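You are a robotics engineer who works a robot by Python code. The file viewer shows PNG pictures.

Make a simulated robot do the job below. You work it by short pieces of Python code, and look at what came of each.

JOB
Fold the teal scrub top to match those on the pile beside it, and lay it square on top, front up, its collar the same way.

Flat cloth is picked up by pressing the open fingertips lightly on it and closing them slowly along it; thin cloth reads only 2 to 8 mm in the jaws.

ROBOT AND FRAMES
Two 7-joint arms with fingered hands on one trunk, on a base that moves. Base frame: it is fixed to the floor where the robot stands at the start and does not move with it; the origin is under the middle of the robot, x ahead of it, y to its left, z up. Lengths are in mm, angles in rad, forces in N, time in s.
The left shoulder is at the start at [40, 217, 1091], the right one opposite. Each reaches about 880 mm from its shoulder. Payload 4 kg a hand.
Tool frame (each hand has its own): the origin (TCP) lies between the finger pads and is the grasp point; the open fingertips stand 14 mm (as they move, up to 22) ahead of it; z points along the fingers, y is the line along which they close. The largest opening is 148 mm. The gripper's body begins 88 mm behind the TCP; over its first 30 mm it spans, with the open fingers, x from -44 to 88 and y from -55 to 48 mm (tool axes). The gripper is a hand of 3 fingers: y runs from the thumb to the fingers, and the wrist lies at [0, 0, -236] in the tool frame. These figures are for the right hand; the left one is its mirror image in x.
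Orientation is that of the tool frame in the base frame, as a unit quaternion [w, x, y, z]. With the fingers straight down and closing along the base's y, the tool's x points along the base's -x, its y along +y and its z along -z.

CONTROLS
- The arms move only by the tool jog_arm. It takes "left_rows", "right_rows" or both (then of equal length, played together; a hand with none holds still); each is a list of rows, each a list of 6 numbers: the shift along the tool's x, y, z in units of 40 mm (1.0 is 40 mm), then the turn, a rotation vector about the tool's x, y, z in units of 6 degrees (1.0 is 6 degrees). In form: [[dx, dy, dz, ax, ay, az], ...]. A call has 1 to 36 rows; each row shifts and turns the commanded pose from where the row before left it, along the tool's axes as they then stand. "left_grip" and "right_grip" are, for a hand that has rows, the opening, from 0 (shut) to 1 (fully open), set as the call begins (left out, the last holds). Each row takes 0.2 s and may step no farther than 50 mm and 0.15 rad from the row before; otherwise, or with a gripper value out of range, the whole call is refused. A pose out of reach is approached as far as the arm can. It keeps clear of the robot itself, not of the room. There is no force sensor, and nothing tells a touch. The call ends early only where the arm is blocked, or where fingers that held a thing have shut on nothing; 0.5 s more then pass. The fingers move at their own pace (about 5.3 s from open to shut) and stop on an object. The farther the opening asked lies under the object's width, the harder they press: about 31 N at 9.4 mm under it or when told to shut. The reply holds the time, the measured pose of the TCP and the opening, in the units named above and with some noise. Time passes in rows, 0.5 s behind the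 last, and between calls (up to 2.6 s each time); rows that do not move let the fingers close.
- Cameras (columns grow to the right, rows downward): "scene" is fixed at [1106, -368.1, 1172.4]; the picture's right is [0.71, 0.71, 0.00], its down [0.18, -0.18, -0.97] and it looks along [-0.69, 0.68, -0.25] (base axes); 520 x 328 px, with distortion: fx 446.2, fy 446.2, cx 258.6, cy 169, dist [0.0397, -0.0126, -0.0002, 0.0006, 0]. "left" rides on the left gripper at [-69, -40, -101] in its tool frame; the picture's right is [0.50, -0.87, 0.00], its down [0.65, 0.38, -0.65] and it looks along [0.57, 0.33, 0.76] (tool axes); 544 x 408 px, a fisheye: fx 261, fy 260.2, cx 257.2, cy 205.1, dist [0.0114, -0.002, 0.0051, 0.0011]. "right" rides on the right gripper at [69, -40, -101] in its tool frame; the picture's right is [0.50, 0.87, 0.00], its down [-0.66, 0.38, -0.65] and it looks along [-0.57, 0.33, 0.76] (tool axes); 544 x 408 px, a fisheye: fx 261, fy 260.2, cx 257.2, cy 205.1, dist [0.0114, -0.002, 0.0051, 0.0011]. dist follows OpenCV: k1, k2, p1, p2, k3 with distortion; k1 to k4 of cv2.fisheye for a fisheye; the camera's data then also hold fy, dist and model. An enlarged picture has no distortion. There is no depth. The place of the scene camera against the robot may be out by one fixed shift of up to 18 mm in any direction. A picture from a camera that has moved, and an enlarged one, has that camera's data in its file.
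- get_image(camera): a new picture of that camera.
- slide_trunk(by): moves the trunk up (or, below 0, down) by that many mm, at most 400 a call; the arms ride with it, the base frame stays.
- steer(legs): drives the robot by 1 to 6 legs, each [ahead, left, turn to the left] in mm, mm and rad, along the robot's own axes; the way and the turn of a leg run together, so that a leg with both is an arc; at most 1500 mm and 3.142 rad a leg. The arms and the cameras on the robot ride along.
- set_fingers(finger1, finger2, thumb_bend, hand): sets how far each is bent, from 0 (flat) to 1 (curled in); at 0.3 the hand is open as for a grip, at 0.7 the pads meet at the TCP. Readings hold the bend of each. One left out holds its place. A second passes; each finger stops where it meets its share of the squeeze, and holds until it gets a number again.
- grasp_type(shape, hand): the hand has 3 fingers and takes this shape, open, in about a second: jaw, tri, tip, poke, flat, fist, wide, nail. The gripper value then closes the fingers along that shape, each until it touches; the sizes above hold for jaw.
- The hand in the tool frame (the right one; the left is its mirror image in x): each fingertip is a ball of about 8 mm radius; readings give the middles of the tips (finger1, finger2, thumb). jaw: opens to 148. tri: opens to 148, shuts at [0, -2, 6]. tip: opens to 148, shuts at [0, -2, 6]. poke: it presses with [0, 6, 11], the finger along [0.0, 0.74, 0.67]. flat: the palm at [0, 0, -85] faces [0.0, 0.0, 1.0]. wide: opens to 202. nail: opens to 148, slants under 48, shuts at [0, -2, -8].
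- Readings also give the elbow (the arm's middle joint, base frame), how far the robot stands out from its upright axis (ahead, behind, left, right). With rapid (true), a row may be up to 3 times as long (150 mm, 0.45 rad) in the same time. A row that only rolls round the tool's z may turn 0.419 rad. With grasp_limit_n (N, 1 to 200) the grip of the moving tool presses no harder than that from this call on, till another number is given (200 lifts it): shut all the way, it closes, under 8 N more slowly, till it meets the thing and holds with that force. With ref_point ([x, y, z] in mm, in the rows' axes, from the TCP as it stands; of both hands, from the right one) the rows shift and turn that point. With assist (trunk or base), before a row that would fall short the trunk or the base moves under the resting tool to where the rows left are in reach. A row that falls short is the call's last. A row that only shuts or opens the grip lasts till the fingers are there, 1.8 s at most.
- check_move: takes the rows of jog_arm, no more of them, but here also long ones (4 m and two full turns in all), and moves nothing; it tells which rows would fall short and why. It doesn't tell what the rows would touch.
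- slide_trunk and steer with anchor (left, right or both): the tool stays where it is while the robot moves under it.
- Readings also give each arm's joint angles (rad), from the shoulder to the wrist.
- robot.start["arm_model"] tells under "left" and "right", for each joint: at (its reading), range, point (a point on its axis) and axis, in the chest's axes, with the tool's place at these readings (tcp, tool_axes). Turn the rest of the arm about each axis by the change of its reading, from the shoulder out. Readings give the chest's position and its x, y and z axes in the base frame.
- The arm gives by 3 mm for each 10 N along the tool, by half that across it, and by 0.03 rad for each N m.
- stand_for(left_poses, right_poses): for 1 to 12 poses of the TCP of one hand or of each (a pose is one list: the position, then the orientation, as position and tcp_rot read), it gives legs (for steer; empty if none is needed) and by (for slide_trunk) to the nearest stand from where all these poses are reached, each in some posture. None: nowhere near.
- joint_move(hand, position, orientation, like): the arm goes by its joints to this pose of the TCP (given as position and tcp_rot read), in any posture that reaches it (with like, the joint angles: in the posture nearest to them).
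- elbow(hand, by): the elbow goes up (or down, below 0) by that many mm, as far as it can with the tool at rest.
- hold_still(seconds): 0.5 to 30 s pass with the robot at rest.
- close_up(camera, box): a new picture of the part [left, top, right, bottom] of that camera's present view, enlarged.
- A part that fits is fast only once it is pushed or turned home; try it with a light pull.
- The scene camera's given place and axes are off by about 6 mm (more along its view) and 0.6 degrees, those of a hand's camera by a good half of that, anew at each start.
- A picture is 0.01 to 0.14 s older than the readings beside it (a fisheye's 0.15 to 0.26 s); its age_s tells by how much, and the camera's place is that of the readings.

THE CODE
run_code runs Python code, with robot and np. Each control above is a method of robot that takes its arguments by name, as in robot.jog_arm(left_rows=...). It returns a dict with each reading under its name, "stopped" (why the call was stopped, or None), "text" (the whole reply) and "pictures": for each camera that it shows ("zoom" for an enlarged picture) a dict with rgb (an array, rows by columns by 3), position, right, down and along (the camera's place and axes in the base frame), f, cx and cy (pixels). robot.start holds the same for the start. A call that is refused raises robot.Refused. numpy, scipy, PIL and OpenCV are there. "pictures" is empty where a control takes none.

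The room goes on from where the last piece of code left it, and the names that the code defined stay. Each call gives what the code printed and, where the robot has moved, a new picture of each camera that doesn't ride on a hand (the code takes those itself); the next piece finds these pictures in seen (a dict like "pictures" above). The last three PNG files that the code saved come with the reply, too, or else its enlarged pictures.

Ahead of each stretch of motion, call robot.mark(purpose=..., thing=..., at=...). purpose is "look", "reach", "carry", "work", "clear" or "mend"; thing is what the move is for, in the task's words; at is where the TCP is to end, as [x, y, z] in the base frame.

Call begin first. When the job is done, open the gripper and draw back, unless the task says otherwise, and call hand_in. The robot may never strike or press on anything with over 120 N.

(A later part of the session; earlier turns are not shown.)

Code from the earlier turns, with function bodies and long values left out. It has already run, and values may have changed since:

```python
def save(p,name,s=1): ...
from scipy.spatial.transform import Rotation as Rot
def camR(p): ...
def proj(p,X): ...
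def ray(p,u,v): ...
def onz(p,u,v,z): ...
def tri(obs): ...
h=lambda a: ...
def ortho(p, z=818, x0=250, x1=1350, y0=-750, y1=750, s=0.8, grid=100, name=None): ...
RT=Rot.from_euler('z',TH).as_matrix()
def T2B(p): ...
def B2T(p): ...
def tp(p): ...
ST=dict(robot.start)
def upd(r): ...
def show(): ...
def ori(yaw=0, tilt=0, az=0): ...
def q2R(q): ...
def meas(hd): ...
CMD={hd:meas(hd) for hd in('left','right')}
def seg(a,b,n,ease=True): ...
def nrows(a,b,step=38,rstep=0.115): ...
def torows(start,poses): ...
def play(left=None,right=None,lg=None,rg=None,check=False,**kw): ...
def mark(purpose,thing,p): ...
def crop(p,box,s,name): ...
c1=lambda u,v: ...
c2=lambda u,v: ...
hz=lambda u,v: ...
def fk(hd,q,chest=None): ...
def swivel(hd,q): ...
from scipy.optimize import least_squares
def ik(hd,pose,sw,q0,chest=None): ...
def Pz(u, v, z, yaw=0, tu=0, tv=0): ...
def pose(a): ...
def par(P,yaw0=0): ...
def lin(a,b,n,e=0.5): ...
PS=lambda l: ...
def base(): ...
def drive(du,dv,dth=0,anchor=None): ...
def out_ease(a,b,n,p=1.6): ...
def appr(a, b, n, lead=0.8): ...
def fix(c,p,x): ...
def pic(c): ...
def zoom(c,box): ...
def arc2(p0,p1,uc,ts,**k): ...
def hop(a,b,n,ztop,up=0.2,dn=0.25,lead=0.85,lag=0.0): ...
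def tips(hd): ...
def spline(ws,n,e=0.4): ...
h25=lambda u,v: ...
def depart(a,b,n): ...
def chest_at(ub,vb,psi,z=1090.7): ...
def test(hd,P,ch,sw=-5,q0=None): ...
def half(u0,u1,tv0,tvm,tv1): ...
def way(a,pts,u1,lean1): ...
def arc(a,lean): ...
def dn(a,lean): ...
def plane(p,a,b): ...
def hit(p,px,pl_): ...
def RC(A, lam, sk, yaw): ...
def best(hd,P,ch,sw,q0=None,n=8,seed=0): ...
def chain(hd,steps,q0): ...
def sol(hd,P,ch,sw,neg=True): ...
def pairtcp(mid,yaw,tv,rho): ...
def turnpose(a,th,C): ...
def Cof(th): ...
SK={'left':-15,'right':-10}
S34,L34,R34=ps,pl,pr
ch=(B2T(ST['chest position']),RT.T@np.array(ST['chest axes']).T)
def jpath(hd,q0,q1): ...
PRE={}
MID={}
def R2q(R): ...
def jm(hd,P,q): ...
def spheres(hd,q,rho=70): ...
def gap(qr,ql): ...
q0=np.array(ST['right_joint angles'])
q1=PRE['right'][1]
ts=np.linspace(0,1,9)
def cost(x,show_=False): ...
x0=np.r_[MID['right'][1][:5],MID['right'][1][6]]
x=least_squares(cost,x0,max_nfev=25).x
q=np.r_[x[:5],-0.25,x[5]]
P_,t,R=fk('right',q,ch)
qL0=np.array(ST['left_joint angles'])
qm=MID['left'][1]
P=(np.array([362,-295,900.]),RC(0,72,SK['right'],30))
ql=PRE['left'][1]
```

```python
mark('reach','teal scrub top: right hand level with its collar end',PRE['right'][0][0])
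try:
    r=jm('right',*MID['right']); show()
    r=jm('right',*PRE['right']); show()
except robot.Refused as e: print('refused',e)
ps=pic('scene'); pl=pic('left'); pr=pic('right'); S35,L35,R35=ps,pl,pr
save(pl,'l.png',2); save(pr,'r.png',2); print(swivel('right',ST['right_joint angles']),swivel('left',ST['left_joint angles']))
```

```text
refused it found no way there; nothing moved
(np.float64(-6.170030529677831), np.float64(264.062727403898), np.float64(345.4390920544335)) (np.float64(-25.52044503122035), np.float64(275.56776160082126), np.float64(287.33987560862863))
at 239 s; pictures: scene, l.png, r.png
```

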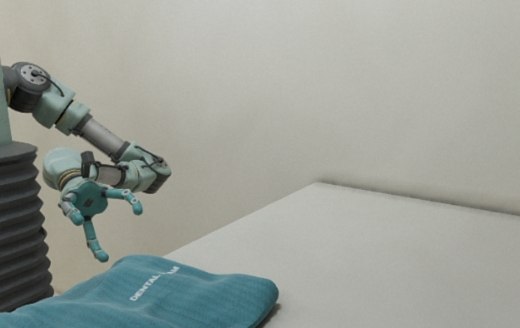

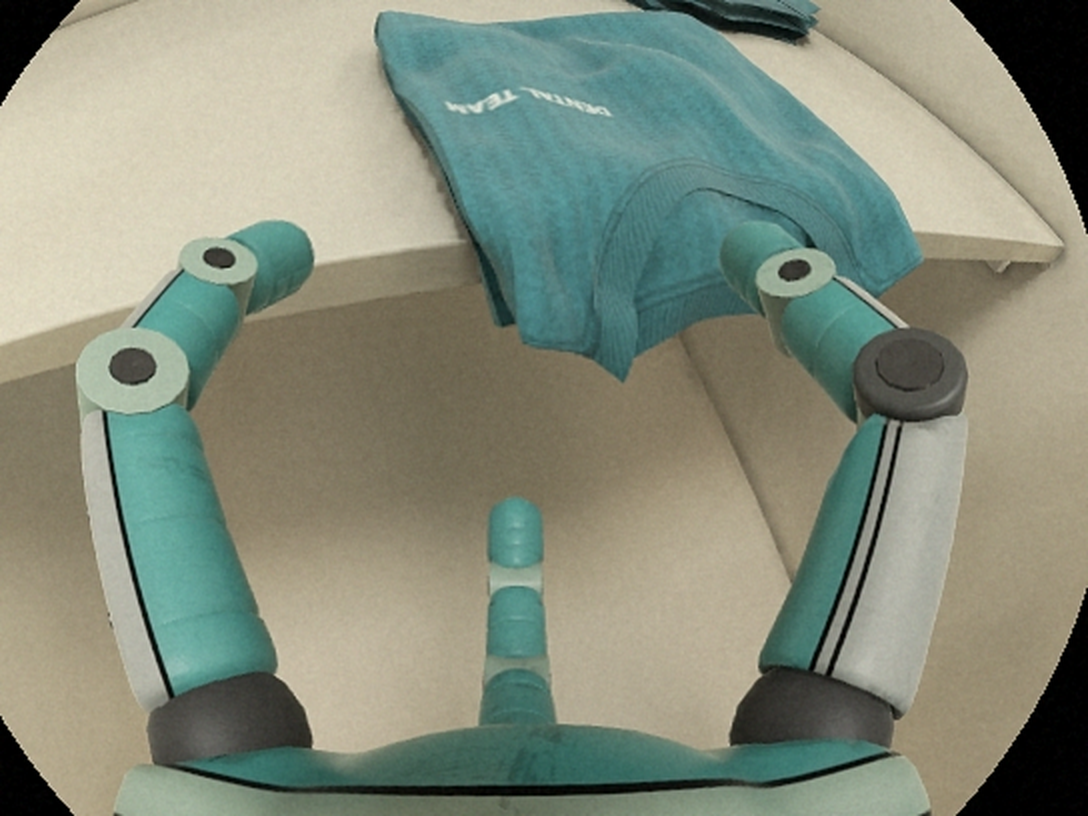

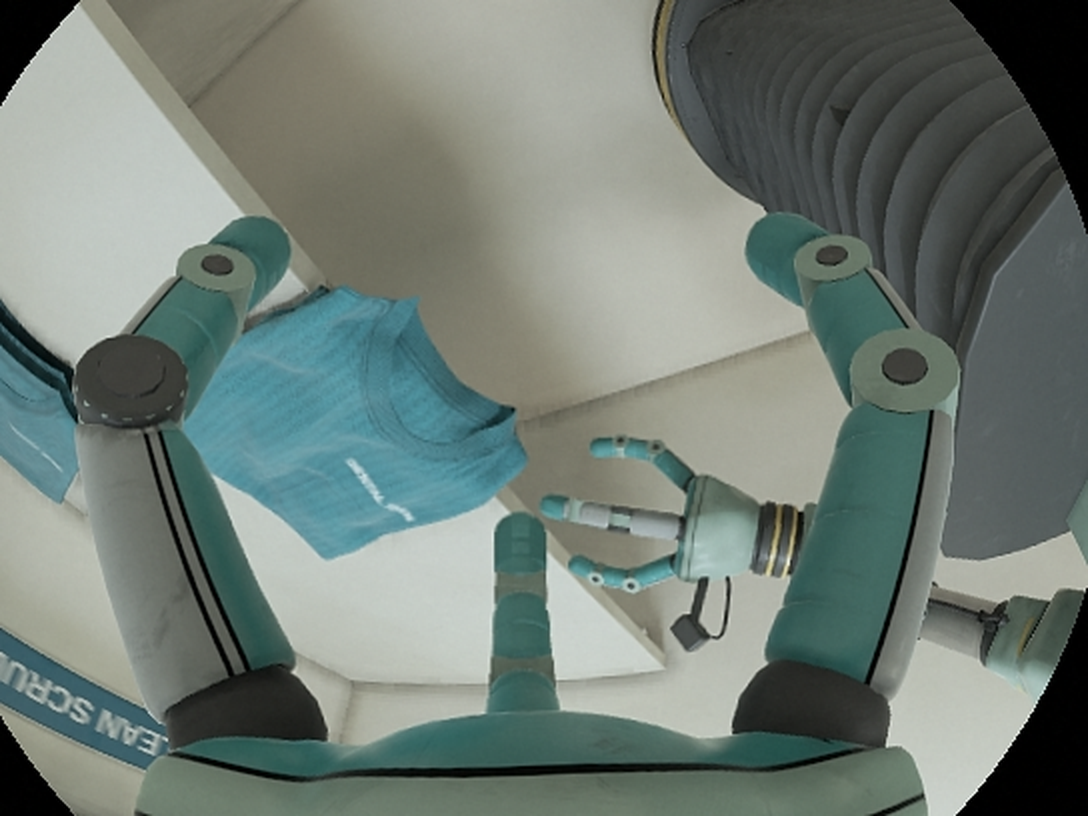

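```python
o=np.array(L35['position']); d=ray(L35,*hz(498,325))
for v in(-70,-80,-90): print('left hem corner if v',v,(o+d*(v-o[1])/d[1]).round())
print(tri([(L35,*hz(522,343)),(L34,*hz(466,172)),(R34,*hz(527,458))]),tri([(L35,*hz(623,381)),(L34,*hz(536,181)),(R34,*hz(514,408))]))
aR=par(CMD['right'],30); bR=Pz(522,-277,842.5,30,0,0)
Rw=spline([aR,Pz(400,-305,960,30,5,0),Pz(500,-280,895,30,1,0),Pz(521,-277,865,30,0,0)],12,0.4)+lin(Pz(521,-277,865,30,0,0),bR,3,0.5)
C0=np.array([560,-75.])
Rp=[turnpose(bR,-5.5*t,C0+[-5*t,0]) for t in lin(0.,1.,6,0.6)]
c=robot.check_move(right_rows=torows(CMD['right'],PS(Rw+Rp))); print(c['text'][:100],Rp[-1].round())
if c['text'].startswith('every row'):
    mark('reach','teal scrub top: press its right side',bR[:3])
    r=play(right=PS(Rw),rg=0.64)
    mark('work','teal scrub top: draw its right side farther over the table edge',Rp[-1][:3])
    r=play(right=PS(Rp)); show()
    pl=pic('left'); pr=pic('right'); L36,R36=pl,pr
    save(pl,'l.png',2); save(pr,'r.png',2)
```

```text
left hem corner if v -70 [370. -70. 864.]
left hem corner if v -80 [404. -80. 823.]
left hem corner if v -90 [439. -90. 782.]
(array([406.42555889, -91.26236696, 806.17716855]), [array([0.3, 1.2]), array([ 0.6, -0.8]), array([0.3, 0.6])]) (array([ 396.88873441, -136.32121683,  782.68260597]), [array([-0.8, -0.1]), array([ 1.2, -0.5]), array([0.7, 0.3])])
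every row is in reach
right fingertips at the last pose, as now bent (base frame): [[468.0, -187.0,  [ 498. -272.  842.   24.    0.    0.]
right err [0.9 1.3 1.9] rot [ 0.2 -0.2  0. ]
right err [0.5 1.5 0.8] rot [-0.1 -0.2  0.1]
t 244.3 base uv [-136. -161.] head 0.007 out [690.0, 280.0, 490.0, 350.0] chest z 1094.9 stopped None
left [351.8 -70.  862.3] w 109.5 elbow [103. 258. 861.] q [0.674, 0.651, -1.23, 2.45, 0.236, -1.691, -2.433]
right [ 498.4 -270.9  843.3] w 95.8 elbow [ 268. -437. 1093.] q [1.569, 0.257, -1.618, 0.993, -2.136, 1.845, 1.302]
at 244 s; pictures: scene, l.png, r.png
```

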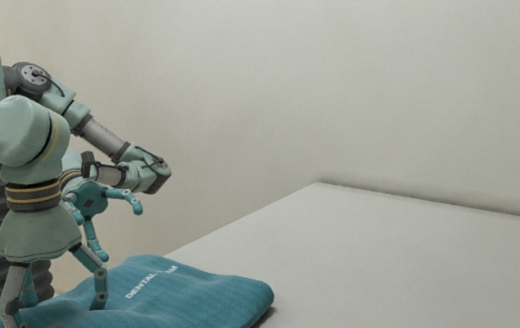

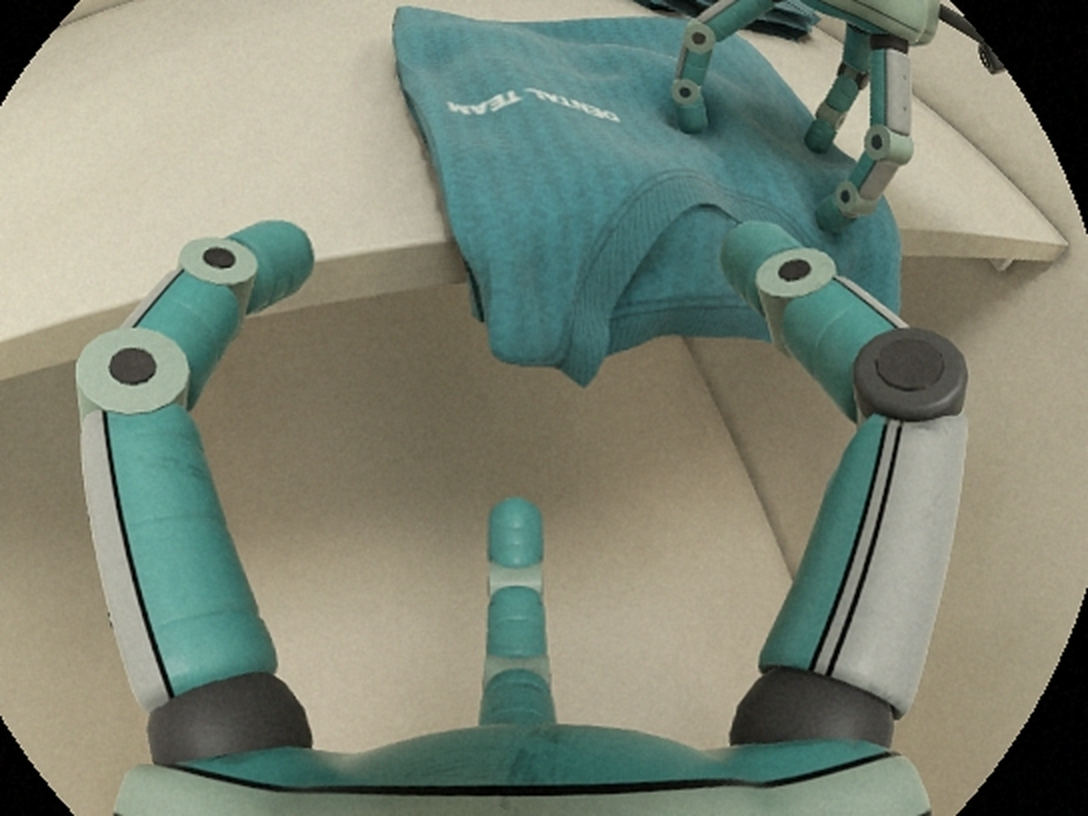

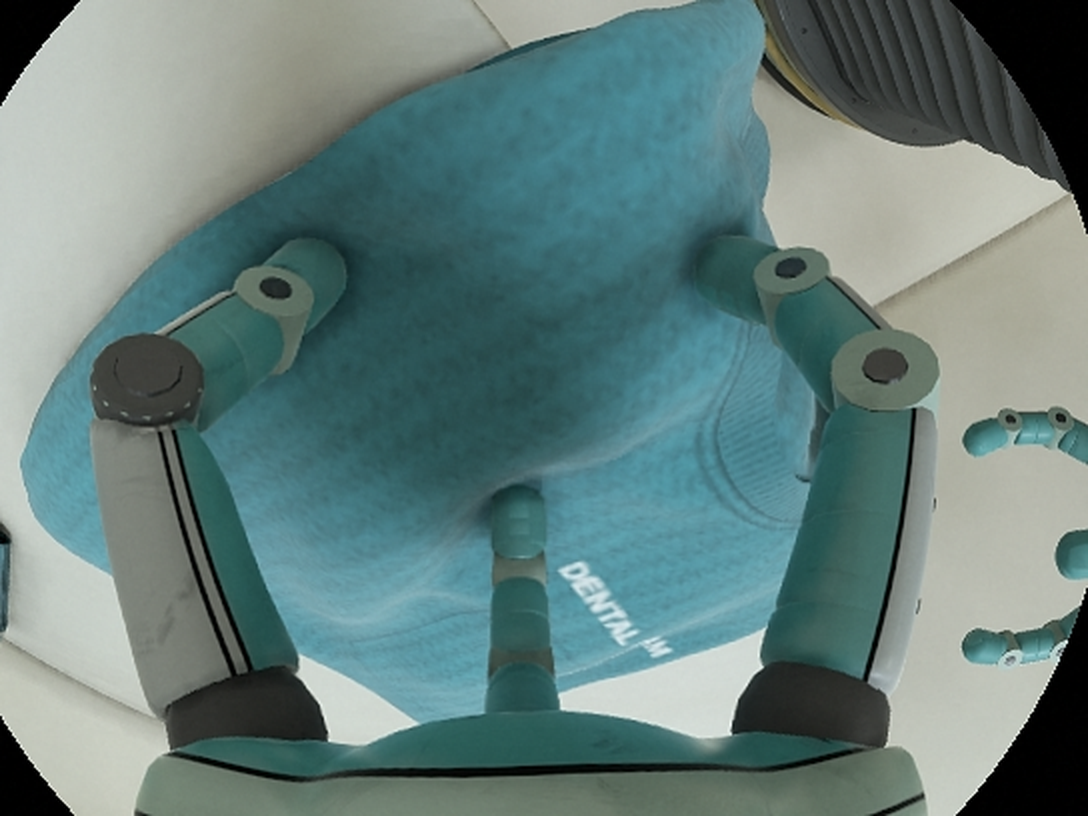

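```python
aR=par(CMD['right'],24); bR=Pz(530,-280,985,28,50,16)
Rw=depart(aR,bR,12)
c=robot.check_move(right_rows=torows(CMD['right'],PS(Rw))); print(c['text'][:100])
if c['text'].startswith('every row'):
    mark('reach','teal scrub top: right hand level with its collar end',PRE['right'][0][0])
    r=play(right=PS(Rw),rg=0.72); show()
    ch=(B2T(ST['chest position']),RT.T@np.array(ST['chest axes']).T)
    q0=np.array(ST['right_joint angles']); ql=np.array(ST['left_joint angles'])
    P=(np.array([365,-290,905.]),RC(0,72,SK['right'],30)); PRE['right']=(P,sol('right',P,ch,-55)); q1=PRE['right'][1]
    jpath('right',q0,q1); print([round(gap(q0+(q1-q0)*t,ql)) for t in ts])
```

```text
every row is in reach
right fingertips at the last pose, as now bent (base frame): [[538.0, -179.0, 
right err [-0.3  0.1 -0.1] rot [-0.2  0.1  0.2]
t 247.7 base uv [-136. -161.] head 0.009 out [710.0, 280.0, 490.0, 490.0] chest z 1094.9 stopped None
left [351.9 -70.5 862.4] w 109.5 elbow [103. 258. 862.] q [0.674, 0.651, -1.23, 2.449, 0.236, -1.689, -2.433]
right [ 529.7 -279.9  984.9] w 106.5 elbow [ 212. -577. 1082.] q [1.506, 0.668, -1.358, 1.834, -2.676, 1.365, 1.95]
   dev 322.0 [[526.0, -281.0, 988.0], [395.0, -88.0, 1008.0], [312.0, -57.0, 1133.0], [360.0, -148.0, 1175.0], [412.0, -239.0, 1058.0], [365.0, -290.0, 905.0]] elbow v -578.0 -453.0
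[136, 11, -10, 21, 81, 97, 94, 60, 48]
at 248 s; pictures: scene
```

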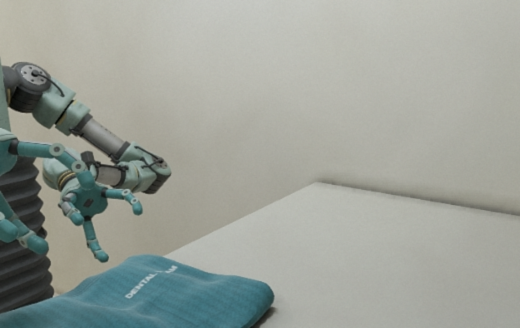

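```python
def cost(x):
    q=np.r_[x[:5],-0.25,x[5]]; out=[]
    for a,b in((q0,q),(q,q1)):
        F=[fk('right',a+(b-a)*t,ch) for t in ts]; path=np.array([f[1] for f in F])
        out+=list(np.linalg.norm(np.diff(path,axis=0),axis=1)*1.0)
        out+=[3*min(0,f[0][3][1]+625) for f in F]+[3*min(0,gap(a+(b-a)*t,ql)-70) for t in ts[::2]]
        out+=[2*min(0,p[2]-975) if p[0]>395 else 0 for p in path]
        out+=list(25*(b-a))
    return np.array(out)
qa=(q0+q1)/2; x0=np.r_[qa[:3],1.7,qa[4],qa[6]]
x=least_squares(cost,x0,max_nfev=30).x; q=np.r_[x[:5],-0.25,x[5]]; P_,t,R=fk('right',q,ch); MID['right']=((t,R),q)
print(q.round(2),t.round(),R[:,2].round(2),P_[3].round()); jpath('right',q0,q); jpath('right',q,q1)
print([round(gap(q0+(q-q0)*t,ql)) for t in ts],[round(gap(q+(q1-q)*t,ql)) for t in ts])
```

```text
[ 1.2   0.84 -1.34  1.76 -1.47 -0.25  0.73] [ 507. -254. 1047.] [0.65 0.73 0.21] [ 159. -626. 1005.]
   dev 76.0 [[526.0, -281.0, 988.0], [511.0, -243.0, 971.0], [496.0, -214.0, 974.0], [489.0, -203.0, 993.0], [493.0, -215.0, 1021.0], [507.0, -254.0, 1047.0]] elbow v -626.0 -578.0
   dev 71.0 [[507.0, -254.0, 1047.0], [474.0, -229.0, 1094.0], [462.0, -249.0, 1095.0], [451.0, -276.0, 1045.0], [419.0, -288.0, 971.0], [365.0, -290.0, 905.0]] elbow v -626.0 -453.0
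[136, 112, 91, 76, 69, 72, 86, 107, 136] [136, 127, 131, 123, 106, 97, 84, 62, 48]
at 248 s; pictures: none, as the robot has not moved
```

```python
try:
    r=jm('right',*MID['right']); show()
    r=jm('right',*PRE['right']); show()
except robot.Refused as e: print('refused',e)
ps=pic('scene'); pl=pic('left'); pr=pic('right'); S37,L37,R37=ps,pl,pr
save(pl,'l.png',2); save(pr,'r.png',2); print(swivel('right',ST['right_joint angles']),swivel('left',ST['left_joint angles']))
```

```text
refused it found no way there; nothing moved
(np.float64(-9.261040637209874), np.float64(229.89524725478879), np.float64(444.2011437509869)) (np.float64(-25.568948522699714), np.float64(275.6434807535263), np.float64(286.773074324907))
at 248 s; pictures: scene, l.png, r.png
```

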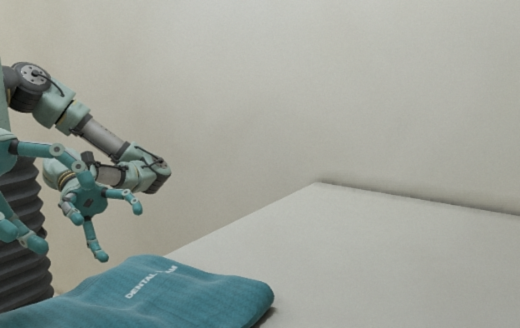

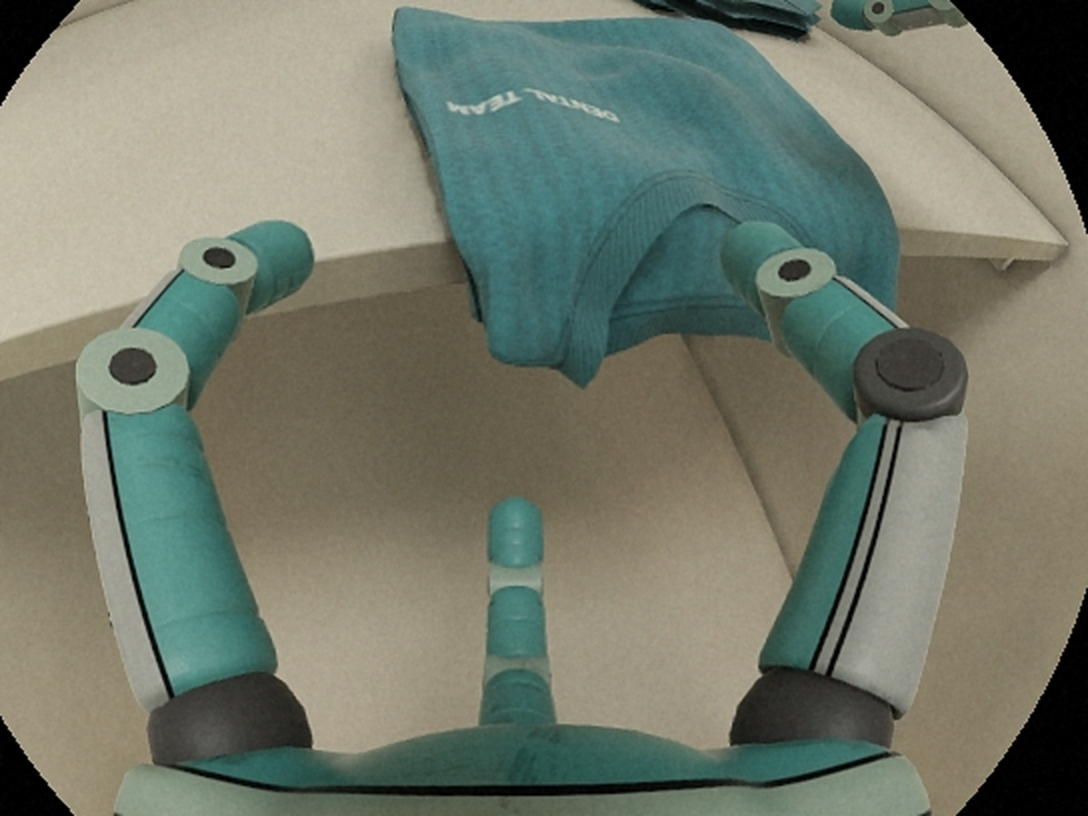

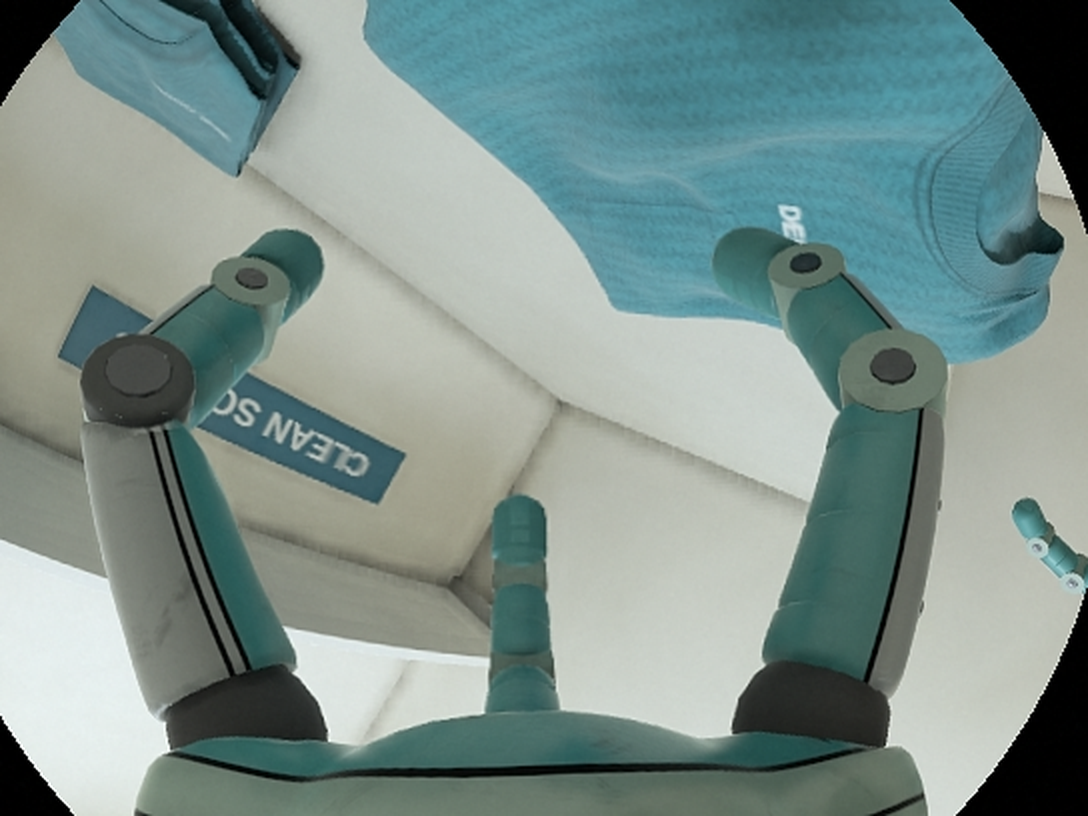

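```python
Zr=zoom('right',[0,180,300,408]); save(Zr,'z1.png',2)
# band above the back wall (wall at u=1295)
for nm,px in (('sign corner',(405,455)),('band low',(450,582)),('band low2',(40,440)),('band edge',(480,655)),('band edge2',(60,562))):
    d=ray(R37,*hz(*px)); o=np.array(R37['position']); print(nm,(o+d*(1295-o[0])/d[0]).round(),'at u=1000',(o+d*(1000-o[0])/d[0]).round())
def cost(x):
    q=np.r_[x[:5],-0.5,x[5]]; out=[]
    for a,b in((q0,q),(q,q1)):
        F=[fk('right',a+(b-a)*t,ch) for t in ts]; path=np.array([f[1] for f in F])
        out+=list(np.linalg.norm(np.diff(path,axis=0),axis=1)*1.0)
        out+=[3*min(0,f[0][3][1]+620) for f in F]+[3*min(0,gap(a+(b-a)*t,ql)-70) for t in ts[::2]]
        out+=[2*min(0,p[2]-980) if p[0]>395 else 0 for p in path]
        out+=list(25*(b-a))
    return np.array(out)
x=least_squares(cost,x,max_nfev=30).x; q=np.r_[x[:5],-0.5,x[5]]; P_,t,R=fk('right',q,ch); MID['right']=((t,R),q)
print(q.round(2),t.round(),R[:,2].round(2),P_[3].round()); jpath('right',q0,q); jpath('right',q,q1)
print([round(gap(q0+(q-q0)*t,ql)) for t in ts],[round(gap(q+(q1-q)*t,ql)) for t in ts])
```

```text
sign corner [1295.  240. 1117.] at u=1000 [1000.   33. 1077.]
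band low [1295.  543. 1355.] at u=1000 [1000.  232. 1234.]
band low2 [1295. -394. 1370.] at u=1000 [1000. -384. 1243.]
band edge [1295.  809. 1559.] at u=1000 [1000.  407. 1367.]
band edge2 [1295. -294. 1569.] at u=1000 [1000. -318. 1374.]
[ 1.28  0.82 -1.5   1.74 -1.56 -0.5   0.73] [ 499. -245. 1058.] [0.6  0.73 0.32] [ 169. -621. 1019.]
   dev 76.0 [[526.0, -281.0, 988.0], [516.0, -239.0, 974.0], [503.0, -207.0, 978.0], [493.0, -194.0, 999.0], [492.0, -206.0, 1029.0], [499.0, -245.0, 1058.0]] elbow v -621.0 -578.0
   dev 67.0 [[499.0, -245.0, 1058.0], [464.0, -226.0, 1103.0], [453.0, -249.0, 1101.0], [445.0, -277.0, 1050.0], [416.0, -290.0, 975.0], [365.0, -290.0, 905.0]] elbow v -621.0 -453.0
[136, 113, 92, 77, 70, 72, 84, 105, 132] [132, 125, 127, 110, 95, 92, 82, 63, 48]
at 248 s; pictures: z1.png
```

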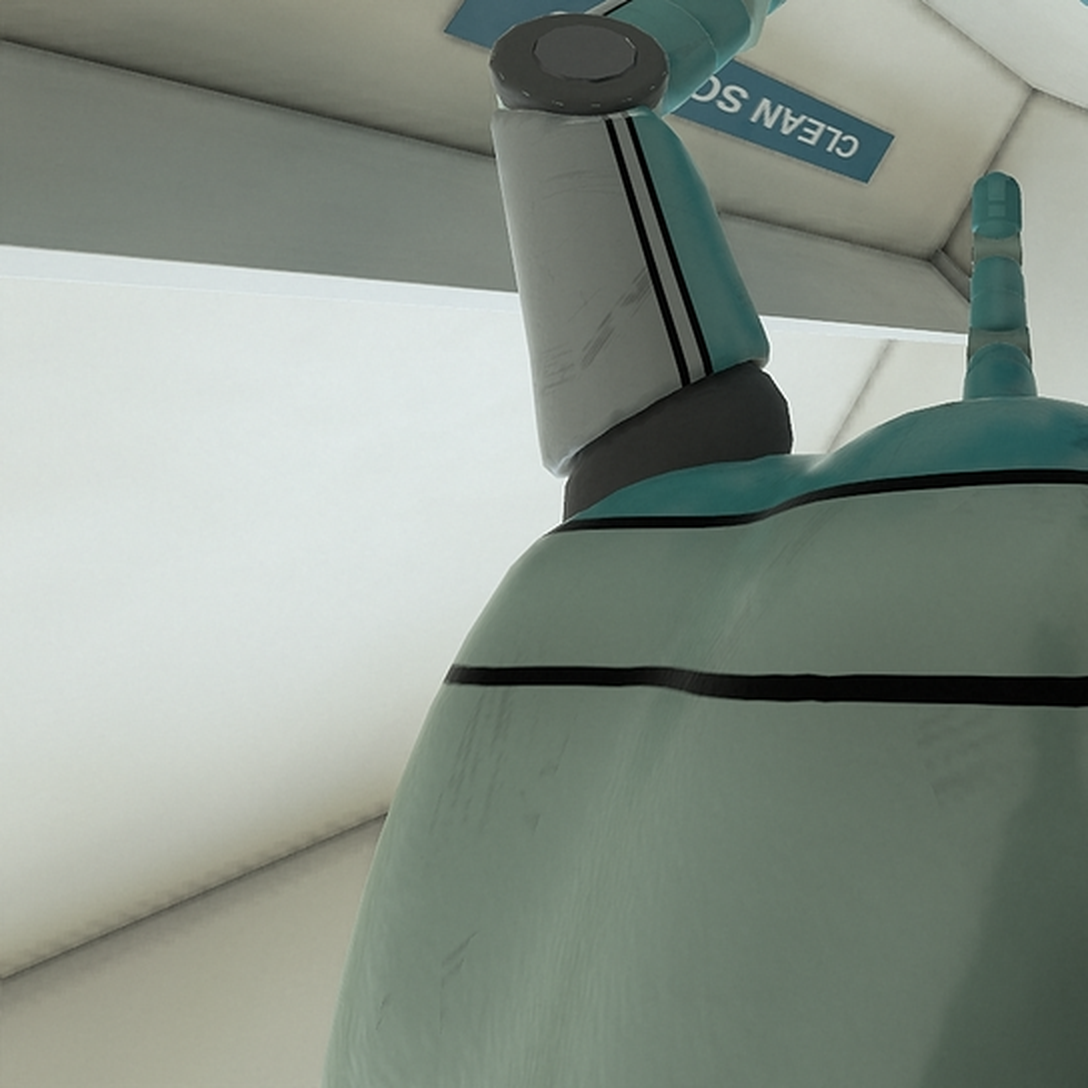

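```python
try:
    r=jm('right',*MID['right']); show()
    r=jm('right',*PRE['right']); show()
except robot.Refused as e: print('refused',e)
ps=pic('scene'); pl=pic('left'); pr=pic('right'); S38,L38,R38=ps,pl,pr
save(pl,'l.png',2); save(pr,'r.png',2); print(swivel('right',ST['right_joint angles']),swivel('left',ST['left_joint angles']))
```

```text
refused it found no way there; nothing moved
(np.float64(-9.261040637209874), np.float64(229.89524725478879), np.float64(444.2011437509869)) (np.float64(-25.568948522699714), np.float64(275.6434807535263), np.float64(286.773074324907))
at 248 s; pictures: scene, l.png, r.png
```

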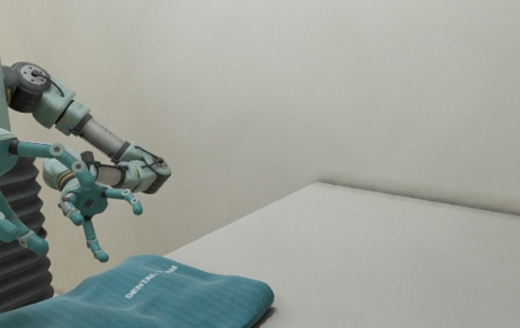

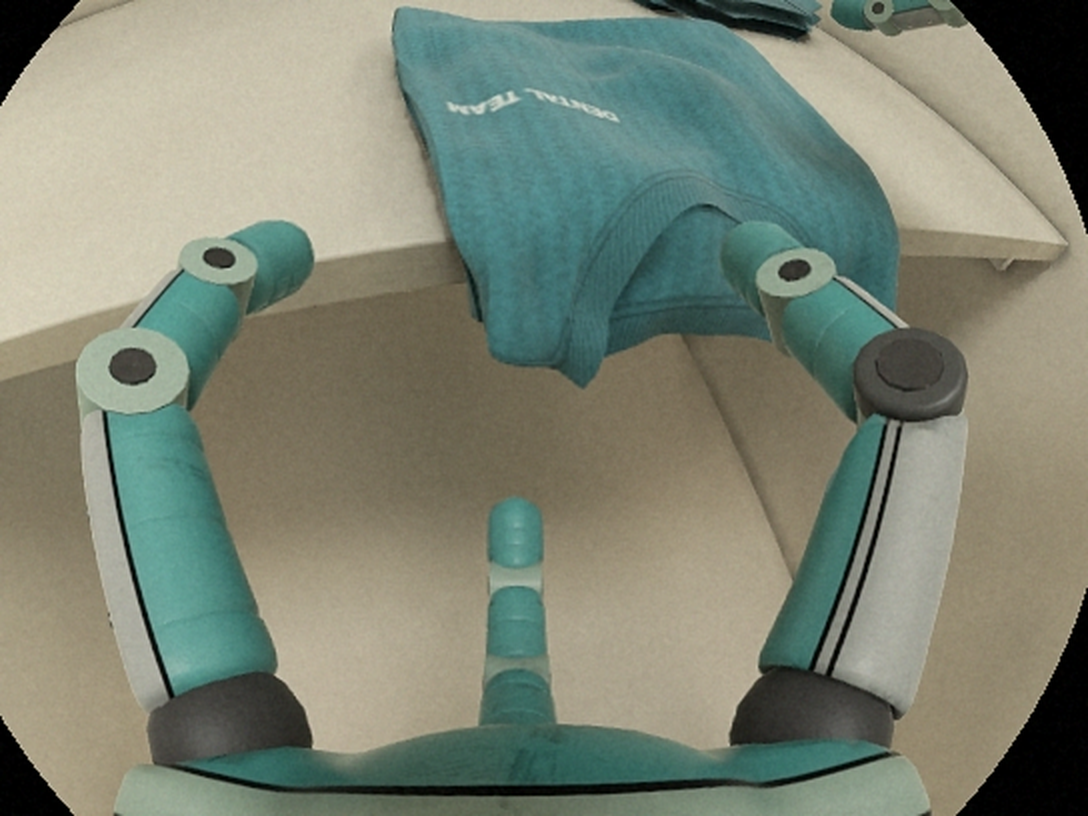

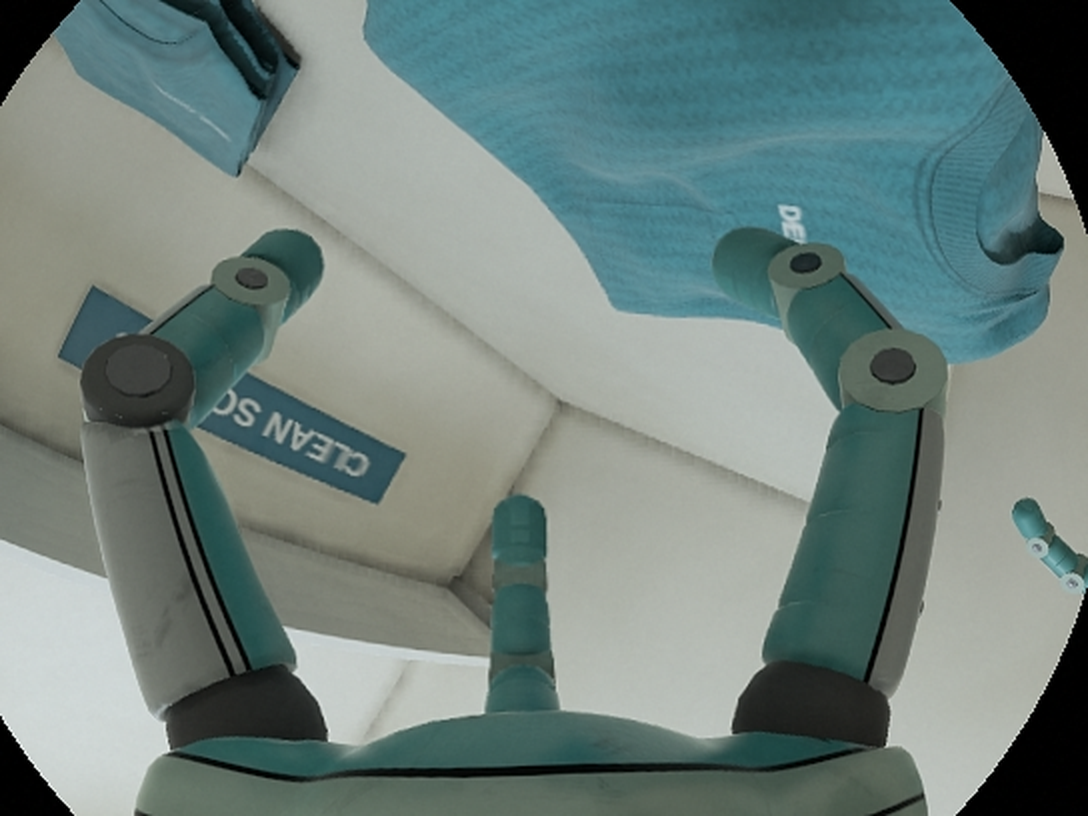

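```python
for px in ((781,195),(770,255),(715,450),(700,500),(213,120),(240,290),(345,640),(370,700)): print(px,onz(L34,*hz(*px),0).round())
for px in ((545,415),(800,335)): print('R34',px,onz(R34,*hz(*px),0).round())
print('R34 right wall foot',onz(R34,*hz(190,108),0).round(),onz(R34,*hz(300,5),0).round())
print('table corner',onz(L38,*hz(1068,243),818).round())
for nm,P in(('mid',MID['right'][0]),('pre',PRE['right'][0])):
    c=robot.check_move(right_rows=torows(CMD['right'],[P])); print(nm,c['text'])
print(ST["right joints allow a turn about the tool's z of"] if "right joints allow a turn about the tool's z of" in ST else '')
```

```text
(781, 195) [ 303. -732.    0.]
(770, 255) [ 154. -729.    0.]
(715, 450) [-426. -697.    0.]
(700, 500) [-622. -695.    0.]
(213, 120) [492. 567.   0.]
(240, 290) [ 64. 568.   0.]
(345, 640) [-1456.   594.     0.]
(370, 700) [-2055.   611.     0.]
R34 (545, 415) [794. 558.   0.]
R34 (800, 335) [  4. 568.   0.]
R34 right wall foot [1081. -742.    0.] [ 680. -731.    0.]
table corner [ 462. -750.  818.]
mid right hand would fall short: row 1 (row 1: joint 5 at its end (1 is at the shoulder); short by 68.0 mm and 1.047 rad; another posture of the arm reaches the last pose; with assist the robot looks for a place from which the rows are in reach)
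right fingertips at the last pose, as now bent (base frame): [[563.0, -143.0, 1005.0], [482.0, -123.0, 1070.0], [564.0, -182.0, 1103.0]]
pre right hand would fall short: row 1 (row 1: joint 5 at its end (1 is at the shoulder); short by 135.0 mm and 0.436 rad; another posture of the arm reaches the last pose; with assist the robot looks for a place from which the rows are in reach)
right fingertips at the last pose, as now bent (base frame): [[397.0, -226.0, 845.0], [424.0, -167.0, 929.0], [425.0, -273.0, 935.0]]
[1.222, -6.109]
at 248 s; pictures: scene
```

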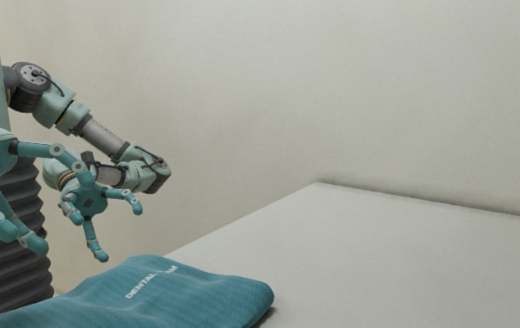

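```python
def mk(elim,q6):
    def cost(x):
        q=np.r_[x[:5],q6,x[5]]; out=[]
        for a,b in((q0,q),(q,q1)):
            F=[fk('right',a+(b-a)*t,ch) for t in ts]; path=np.array([f[1] for f in F])
            out+=list(np.linalg.norm(np.diff(path,axis=0),axis=1)*1.0)
            out+=[3*min(0,gap(a+(b-a)*t,ql)-80) for t in ts[::2]]
            out+=[2*min(0,p[2]-990) if p[0]>395 else 0 for p in path]
            out+=list(25*(b-a))
        out.append(6*min(0,fk('right',q,ch)[0][3][1]-elim))
        return np.array(out)
    xx=least_squares(cost,x,max_nfev=30).x; q=np.r_[xx[:5],q6,xx[5]]; P_,t,R=fk('right',q,ch)
    print(q.round(2),t.round(),R[:,2].round(2),P_[3].round()); jpath('right',q0,q); jpath('right',q,q1)
    print([round(gap(q0+(q-q0)*t,ql)) for t in ts],[round(gap(q+(q1-q)*t,ql)) for t in ts]); return ((t,R),q)
M1=mk(-565,-0.4)
```

```text
[ 1.09  0.63 -1.19  1.59 -1.77 -0.4   0.73] [ 530. -210. 1074.] [0.6  0.68 0.42] [ 190. -566.  961.]
   dev 73.0 [[526.0, -281.0, 988.0], [526.0, -228.0, 982.0], [522.0, -187.0, 993.0], [520.0, -167.0, 1017.0], [523.0, -174.0, 1048.0], [530.0, -210.0, 1074.0]] elbow v -578.0 -566.0
   dev 82.0 [[530.0, -210.0, 1074.0], [483.0, -216.0, 1119.0], [466.0, -258.0, 1112.0], [454.0, -291.0, 1053.0], [422.0, -299.0, 973.0], [365.0, -290.0, 905.0]] elbow v -566.0 -453.0
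[136, 114, 95, 84, 80, 85, 97, 115, 137] [137, 132, 108, 87, 78, 80, 85, 68, 48]
at 248 s; pictures: none, as the robot has not moved
```

```python
try:
    r=jm('right',*M1); show()
    r=jm('right',*PRE['right']); show()
    ps=pic('scene'); pl=pic('left'); pr=pic('right'); S38,L38,R38=ps,pl,pr
    save(pl,'l.png',2); save(pr,'r.png',2); print(swivel('right',ST['right_joint angles']),swivel('left',ST['left_joint angles']))
except robot.Refused as e: print('refused',e)
```

```text
refused it found no way there; nothing moved
at 248 s; pictures: scene
```

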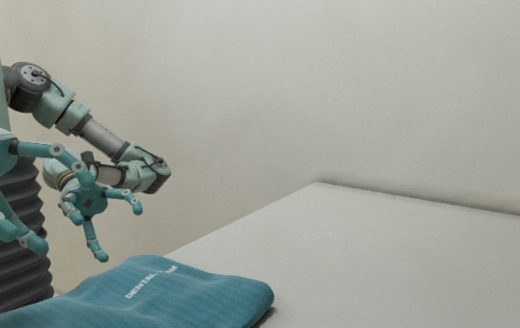

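```python
qm=M1[1]; f=(q0[5]-0.4)/(q0[5]-qm[5]); qh=q0+(qm-q0)*f; P_,t,R=fk('right',qh,ch); print(qh.round(2),t.round(),R[:,2].round(2),P_[3].round())
c=robot.check_move(right_rows=torows(CMD['right'],[(t,R)])); print(c['text'])
c=robot.check_move(right_rows=torows(CMD['right'],[(t,R),M1[0]])); print(c['text'])
```

```text
[ 1.28  0.65 -1.26  1.7  -2.18  0.4   1.28] [ 520. -170. 1010.] [ 0.6   0.78 -0.18] [ 207. -571. 1015.]
every row is in reach
right fingertips at the last pose, as now bent (base frame): [[537.0, -80.0, 949.0], [501.0, -42.0, 1041.0], [594.0, -92.0, 1036.0]]
every row is in reach
right fingertips at the last pose, as now bent (base frame): [[590.0, -99.0, 1024.0], [507.0, -82.0, 1087.0], [585.0, -147.0, 1118.0]]
at 248 s; pictures: scene
```

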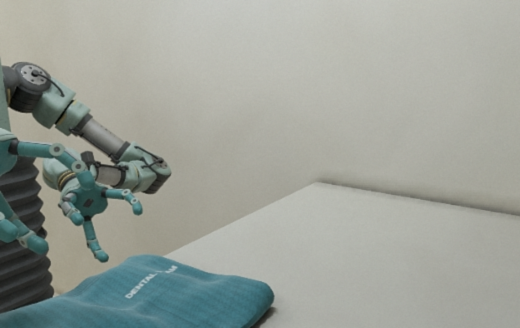

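```python
from scipy.interpolate import CubicSpline
def jrows(qs,n):
    cs=CubicSpline([0,0.42,1],np.array(qs),bc_type='natural'); tt=np.linspace(0,1,300)
    F=[fk('right',cs(t),ch) for t in tt]
    ds=[max(np.linalg.norm(a[1]-b[1])/45,np.linalg.norm(Rot.from_matrix(a[2].T@b[2]).as_rotvec())/0.14) for a,b in zip(F[:-1],F[1:])]
    s=np.r_[0,np.cumsum(ds)]; print('least rows',s[-1]); e=np.array(lin(0.,1.,n,0.25))*s[-1]; ti=np.interp(e,s,tt)
    F=[fk('right',cs(t),ch) for t in ti]
    off=CMD['right'][0]-fk('right',qs[0],ch)[1]
    return [(f[1]+off*(1-t),f[2]) for f,t in zip(F,ti)],[cs(t) for t in ti]
PP,QQ=jrows([q0,M1[1],q1],26)
for p,q_ in list(zip(PP,QQ))[::2]: print(p[0].round(),p[1][:,2].round(2),q_.round(2))
c=robot.check_move(right_rows=torows(CMD['right'],PP)); print(c['text'])
print({k:v for k,v in c.items() if k not in('text','pictures')})
```

```text
least rows 26.56461655048925
[ 535. -268.  982.] [ 0.75  0.31 -0.58] [ 1.48  0.67 -1.35  1.81 -2.63  1.25  1.87]
[ 545. -243.  981.] [ 0.73  0.46 -0.5 ] [ 1.42  0.67 -1.33  1.75 -2.52  1.    1.69]
[ 552. -220.  987.] [ 0.71  0.6  -0.37] [ 1.36  0.67 -1.3   1.69 -2.39  0.7   1.49]
[ 553. -202. 1003.] [ 0.67  0.72 -0.17] [ 1.28  0.66 -1.27  1.64 -2.23  0.38  1.26]
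[ 548. -196. 1031.] [0.63 0.77 0.08] [ 1.2   0.65 -1.23  1.6  -2.04  0.03  1.02]
[ 536. -205. 1065.] [0.6  0.71 0.36] [ 1.11  0.63 -1.2   1.59 -1.82 -0.32  0.78]
[ 518. -231. 1095.] [0.6  0.52 0.61] [ 1.02  0.6  -1.15  1.63 -1.55 -0.67  0.55]
[ 502. -271. 1105.] [0.65 0.23 0.72] [ 0.92  0.56 -1.1   1.71 -1.25 -1.01  0.33]
[ 488. -308. 1085.] [ 0.75 -0.05  0.66] [ 0.83  0.5  -1.06  1.83 -0.93 -1.31  0.13]
[ 473. -329. 1041.] [ 0.85 -0.25  0.46] [ 0.74  0.45 -1.01  1.97 -0.62 -1.59 -0.04]
[ 449. -329.  991.] [ 0.93 -0.32  0.2 ] [ 0.67  0.4  -0.97  2.11 -0.32 -1.83 -0.19]
[ 418. -316.  947.] [ 0.95 -0.29 -0.04] [ 0.6   0.34 -0.93  2.24 -0.05 -2.05 -0.32]
[ 383. -299.  916.] [ 0.95 -0.22 -0.23] [ 0.53  0.3  -0.89  2.37  0.2  -2.23 -0.44]
every row is in reach
right fingertips at the last pose, as now bent (base frame): [[397.0, -226.0, 845.0], [424.0, -167.0, 929.0], [425.0, -273.0, 935.0]]
{'stopped': None, 'every row is in reach': '', 'right fingertips at the last pose, as now bent (base frame)': [[397.0, -226.0, 845.0], [424.0, -167.0, 929.0], [425.0, -273.0, 935.0]]}
at 248 s; pictures: scene
```

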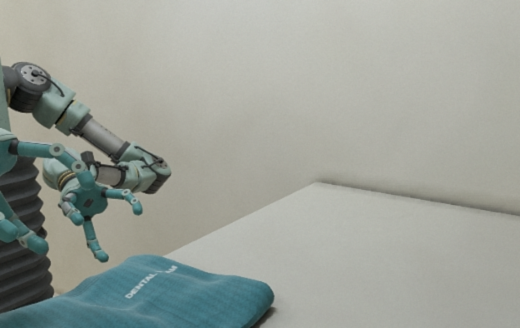

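```python
PP,QQ=jrows([q0,M1[1],q1],32)
c=robot.check_move(right_rows=torows(CMD['right'],PP)); print(c['text'][:40])
if c['text'].startswith('every row'):
    r=play(right=PP); show()
    ps=pic('scene'); pl=pic('left'); pr=pic('right'); S38,L38,R38=ps,pl,pr
    save(pl,'l.png',2); save(pr,'r.png',2); print(swivel('right',ST['right_joint angles']),swivel('left',ST['left_joint angles']))
```

```text
least rows 26.56461655048925
every row is in reach
right fingertips a
right err [-0.4 -0.5 -0.8] rot [-0.1 -0.1  0.1]
t 255.9 base uv [-136. -161.] head 0.009 out [540.0, 280.0, 490.0, 320.0] chest z 1095.2 stopped None
left [351.7 -70.  862.3] w 109.5 elbow [103. 258. 862.] q [0.674, 0.651, -1.23, 2.445, 0.234, -1.686, -2.433]
right [ 364.6 -290.5  904.2] w 106.5 elbow [  47. -396.  758.] q [0.33, 0.112, -0.663, 2.436, 0.079, -2.056, -0.908]
(np.float64(-71.94044561826865), np.float64(275.2081566310603), np.float64(290.34984254791397)) (np.float64(-25.575705185084615), np.float64(275.481549290854), np.float64(287.8870746711703))
at 256 s; pictures: scene, l.png, r.png
```

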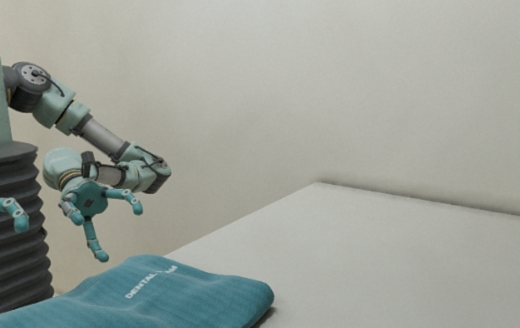

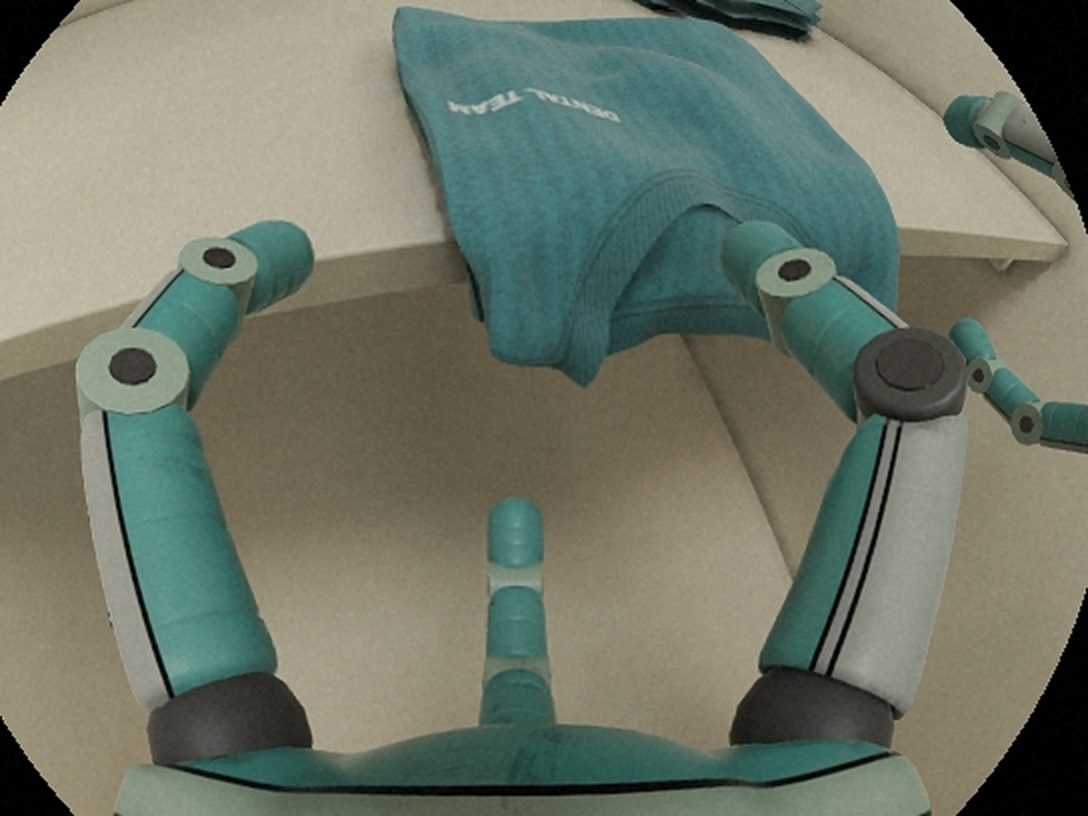

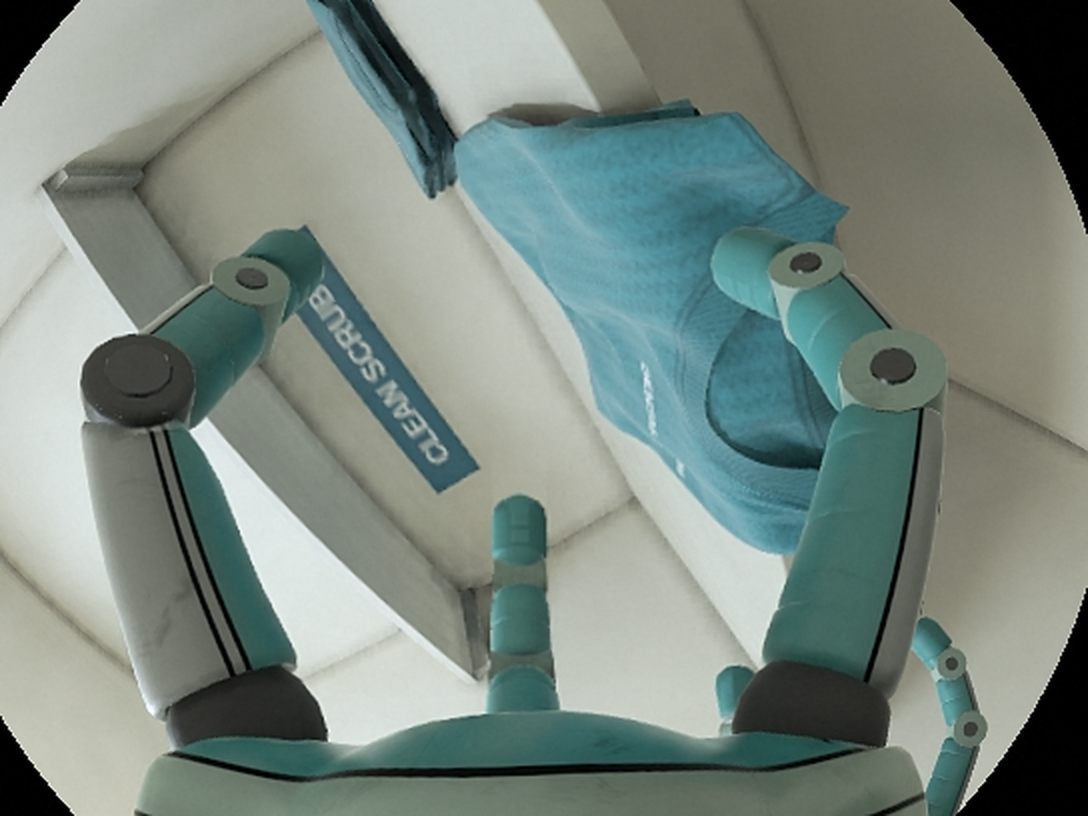

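```python
o=np.array(R38['position'])
def at(px,ax,val):
    d=ray(R38,*hz(*px)); return (o+d*(val-o[ax])/d[ax]).round()
print('back edge',at((135,190),0,1295),at((265,366),0,1295),at((460,587),0,1295))
print('front corners',at((48,188),1,-748),at((474,681),1,560))
for z in (1355,1365): print(z,at((110,300),2,z),at((220,460),2,z),at((380,610),2,z))
def mix(a,b,n,e=0.5):
    from scipy.spatial.transform import Slerp
    sl=Slerp([0,1],Rot.from_matrix([a[1],b[1]])); return [(np.array(a[0])*(1-t)+np.array(b[0])*t,sl(t).as_matrix()) for t in np.clip(lin(0.,1.,n,e),0,1)]
bL=(np.array([372,-92,812.]),RC(0,85,SK['left'],30)); bR=(np.array([368,-285,812.]),RC(0,85,SK['right'],30))
Lw=mix(CMD['left'],bL,7); Rw=mix(CMD['right'],bR,7)
c=robot.check_move(left_rows=torows(CMD['left'],Lw),right_rows=torows(CMD['right'],Rw)); print(c['text'][:300])
if c['text'].startswith('every row'):
    mark('reach','teal scrub top: clamp its collar end',[440,-285,815])
    r=play(left=Lw,right=Rw); show()
    ps=pic('scene'); pl=pic('left'); pr=pic('right'); S39,L39,R39=ps,pl,pr
    save(pl,'l.png',2); save(pr,'r.png',2); print(tips('left'),tips('right'))
```

```text
back edge [1295. -716. 1358.] [1295. -239. 1347.] [1295.  515. 1341.]
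front corners [1042. -748. 1382.] [1015.  560. 1369.]
1355 [ 973. -503. 1355.] [ 938. -203. 1355.] [ 963.  202. 1355.]
1365 [ 989. -506. 1365.] [ 953. -200. 1365.] [ 979.  214. 1365.]
every row is in reach
left fingertips at the last pose, as now bent (base frame): [[396.0, 29.0, 842.0], [383.0, -26.0, 749.0], [386.0, -79.0, 844.0]]
right fingertips at the last pose, as now bent (base frame): [[413.0, -218.0, 751.0], [421.0, -163.0, 841.0], [421.0, -269.0, 842.0]]
left err [-0.1 -0.2  0.5] rot [ 0.  -0.  -0.1]
right err [-0.5 -1.  -0.9] rot [-0.1  0.1 -0.1]
t 258.5 base uv [-136. -161.] head 0.009 out [540.0, 280.0, 470.0, 390.0] chest z 1094.5 stopped None
left [371.9 -92.2 812.5] w 109.5 elbow [ 86. 243. 836.] q [0.599, 0.606, -1.391, 2.157, -0.36, -1.395, -2.314]
right [ 367.5 -286.   811.1] w 106.5 elbow [  -1. -478.  756.] q [0.215, 0.353, -0.934, 2.136, -0.496, -1.578, -0.492]
[[ 394.5  -40.9  842.4]
 [ 372.6  -93.1  749.3]
 [ 366.8 -145.1  844.1]] [[ 368.1 -287.8  750.1]
 [ 385.2 -234.8  840.2]
 [ 367.  -338.9  842.1]]
at 259 s; pictures: scene, l.png, r.png
```

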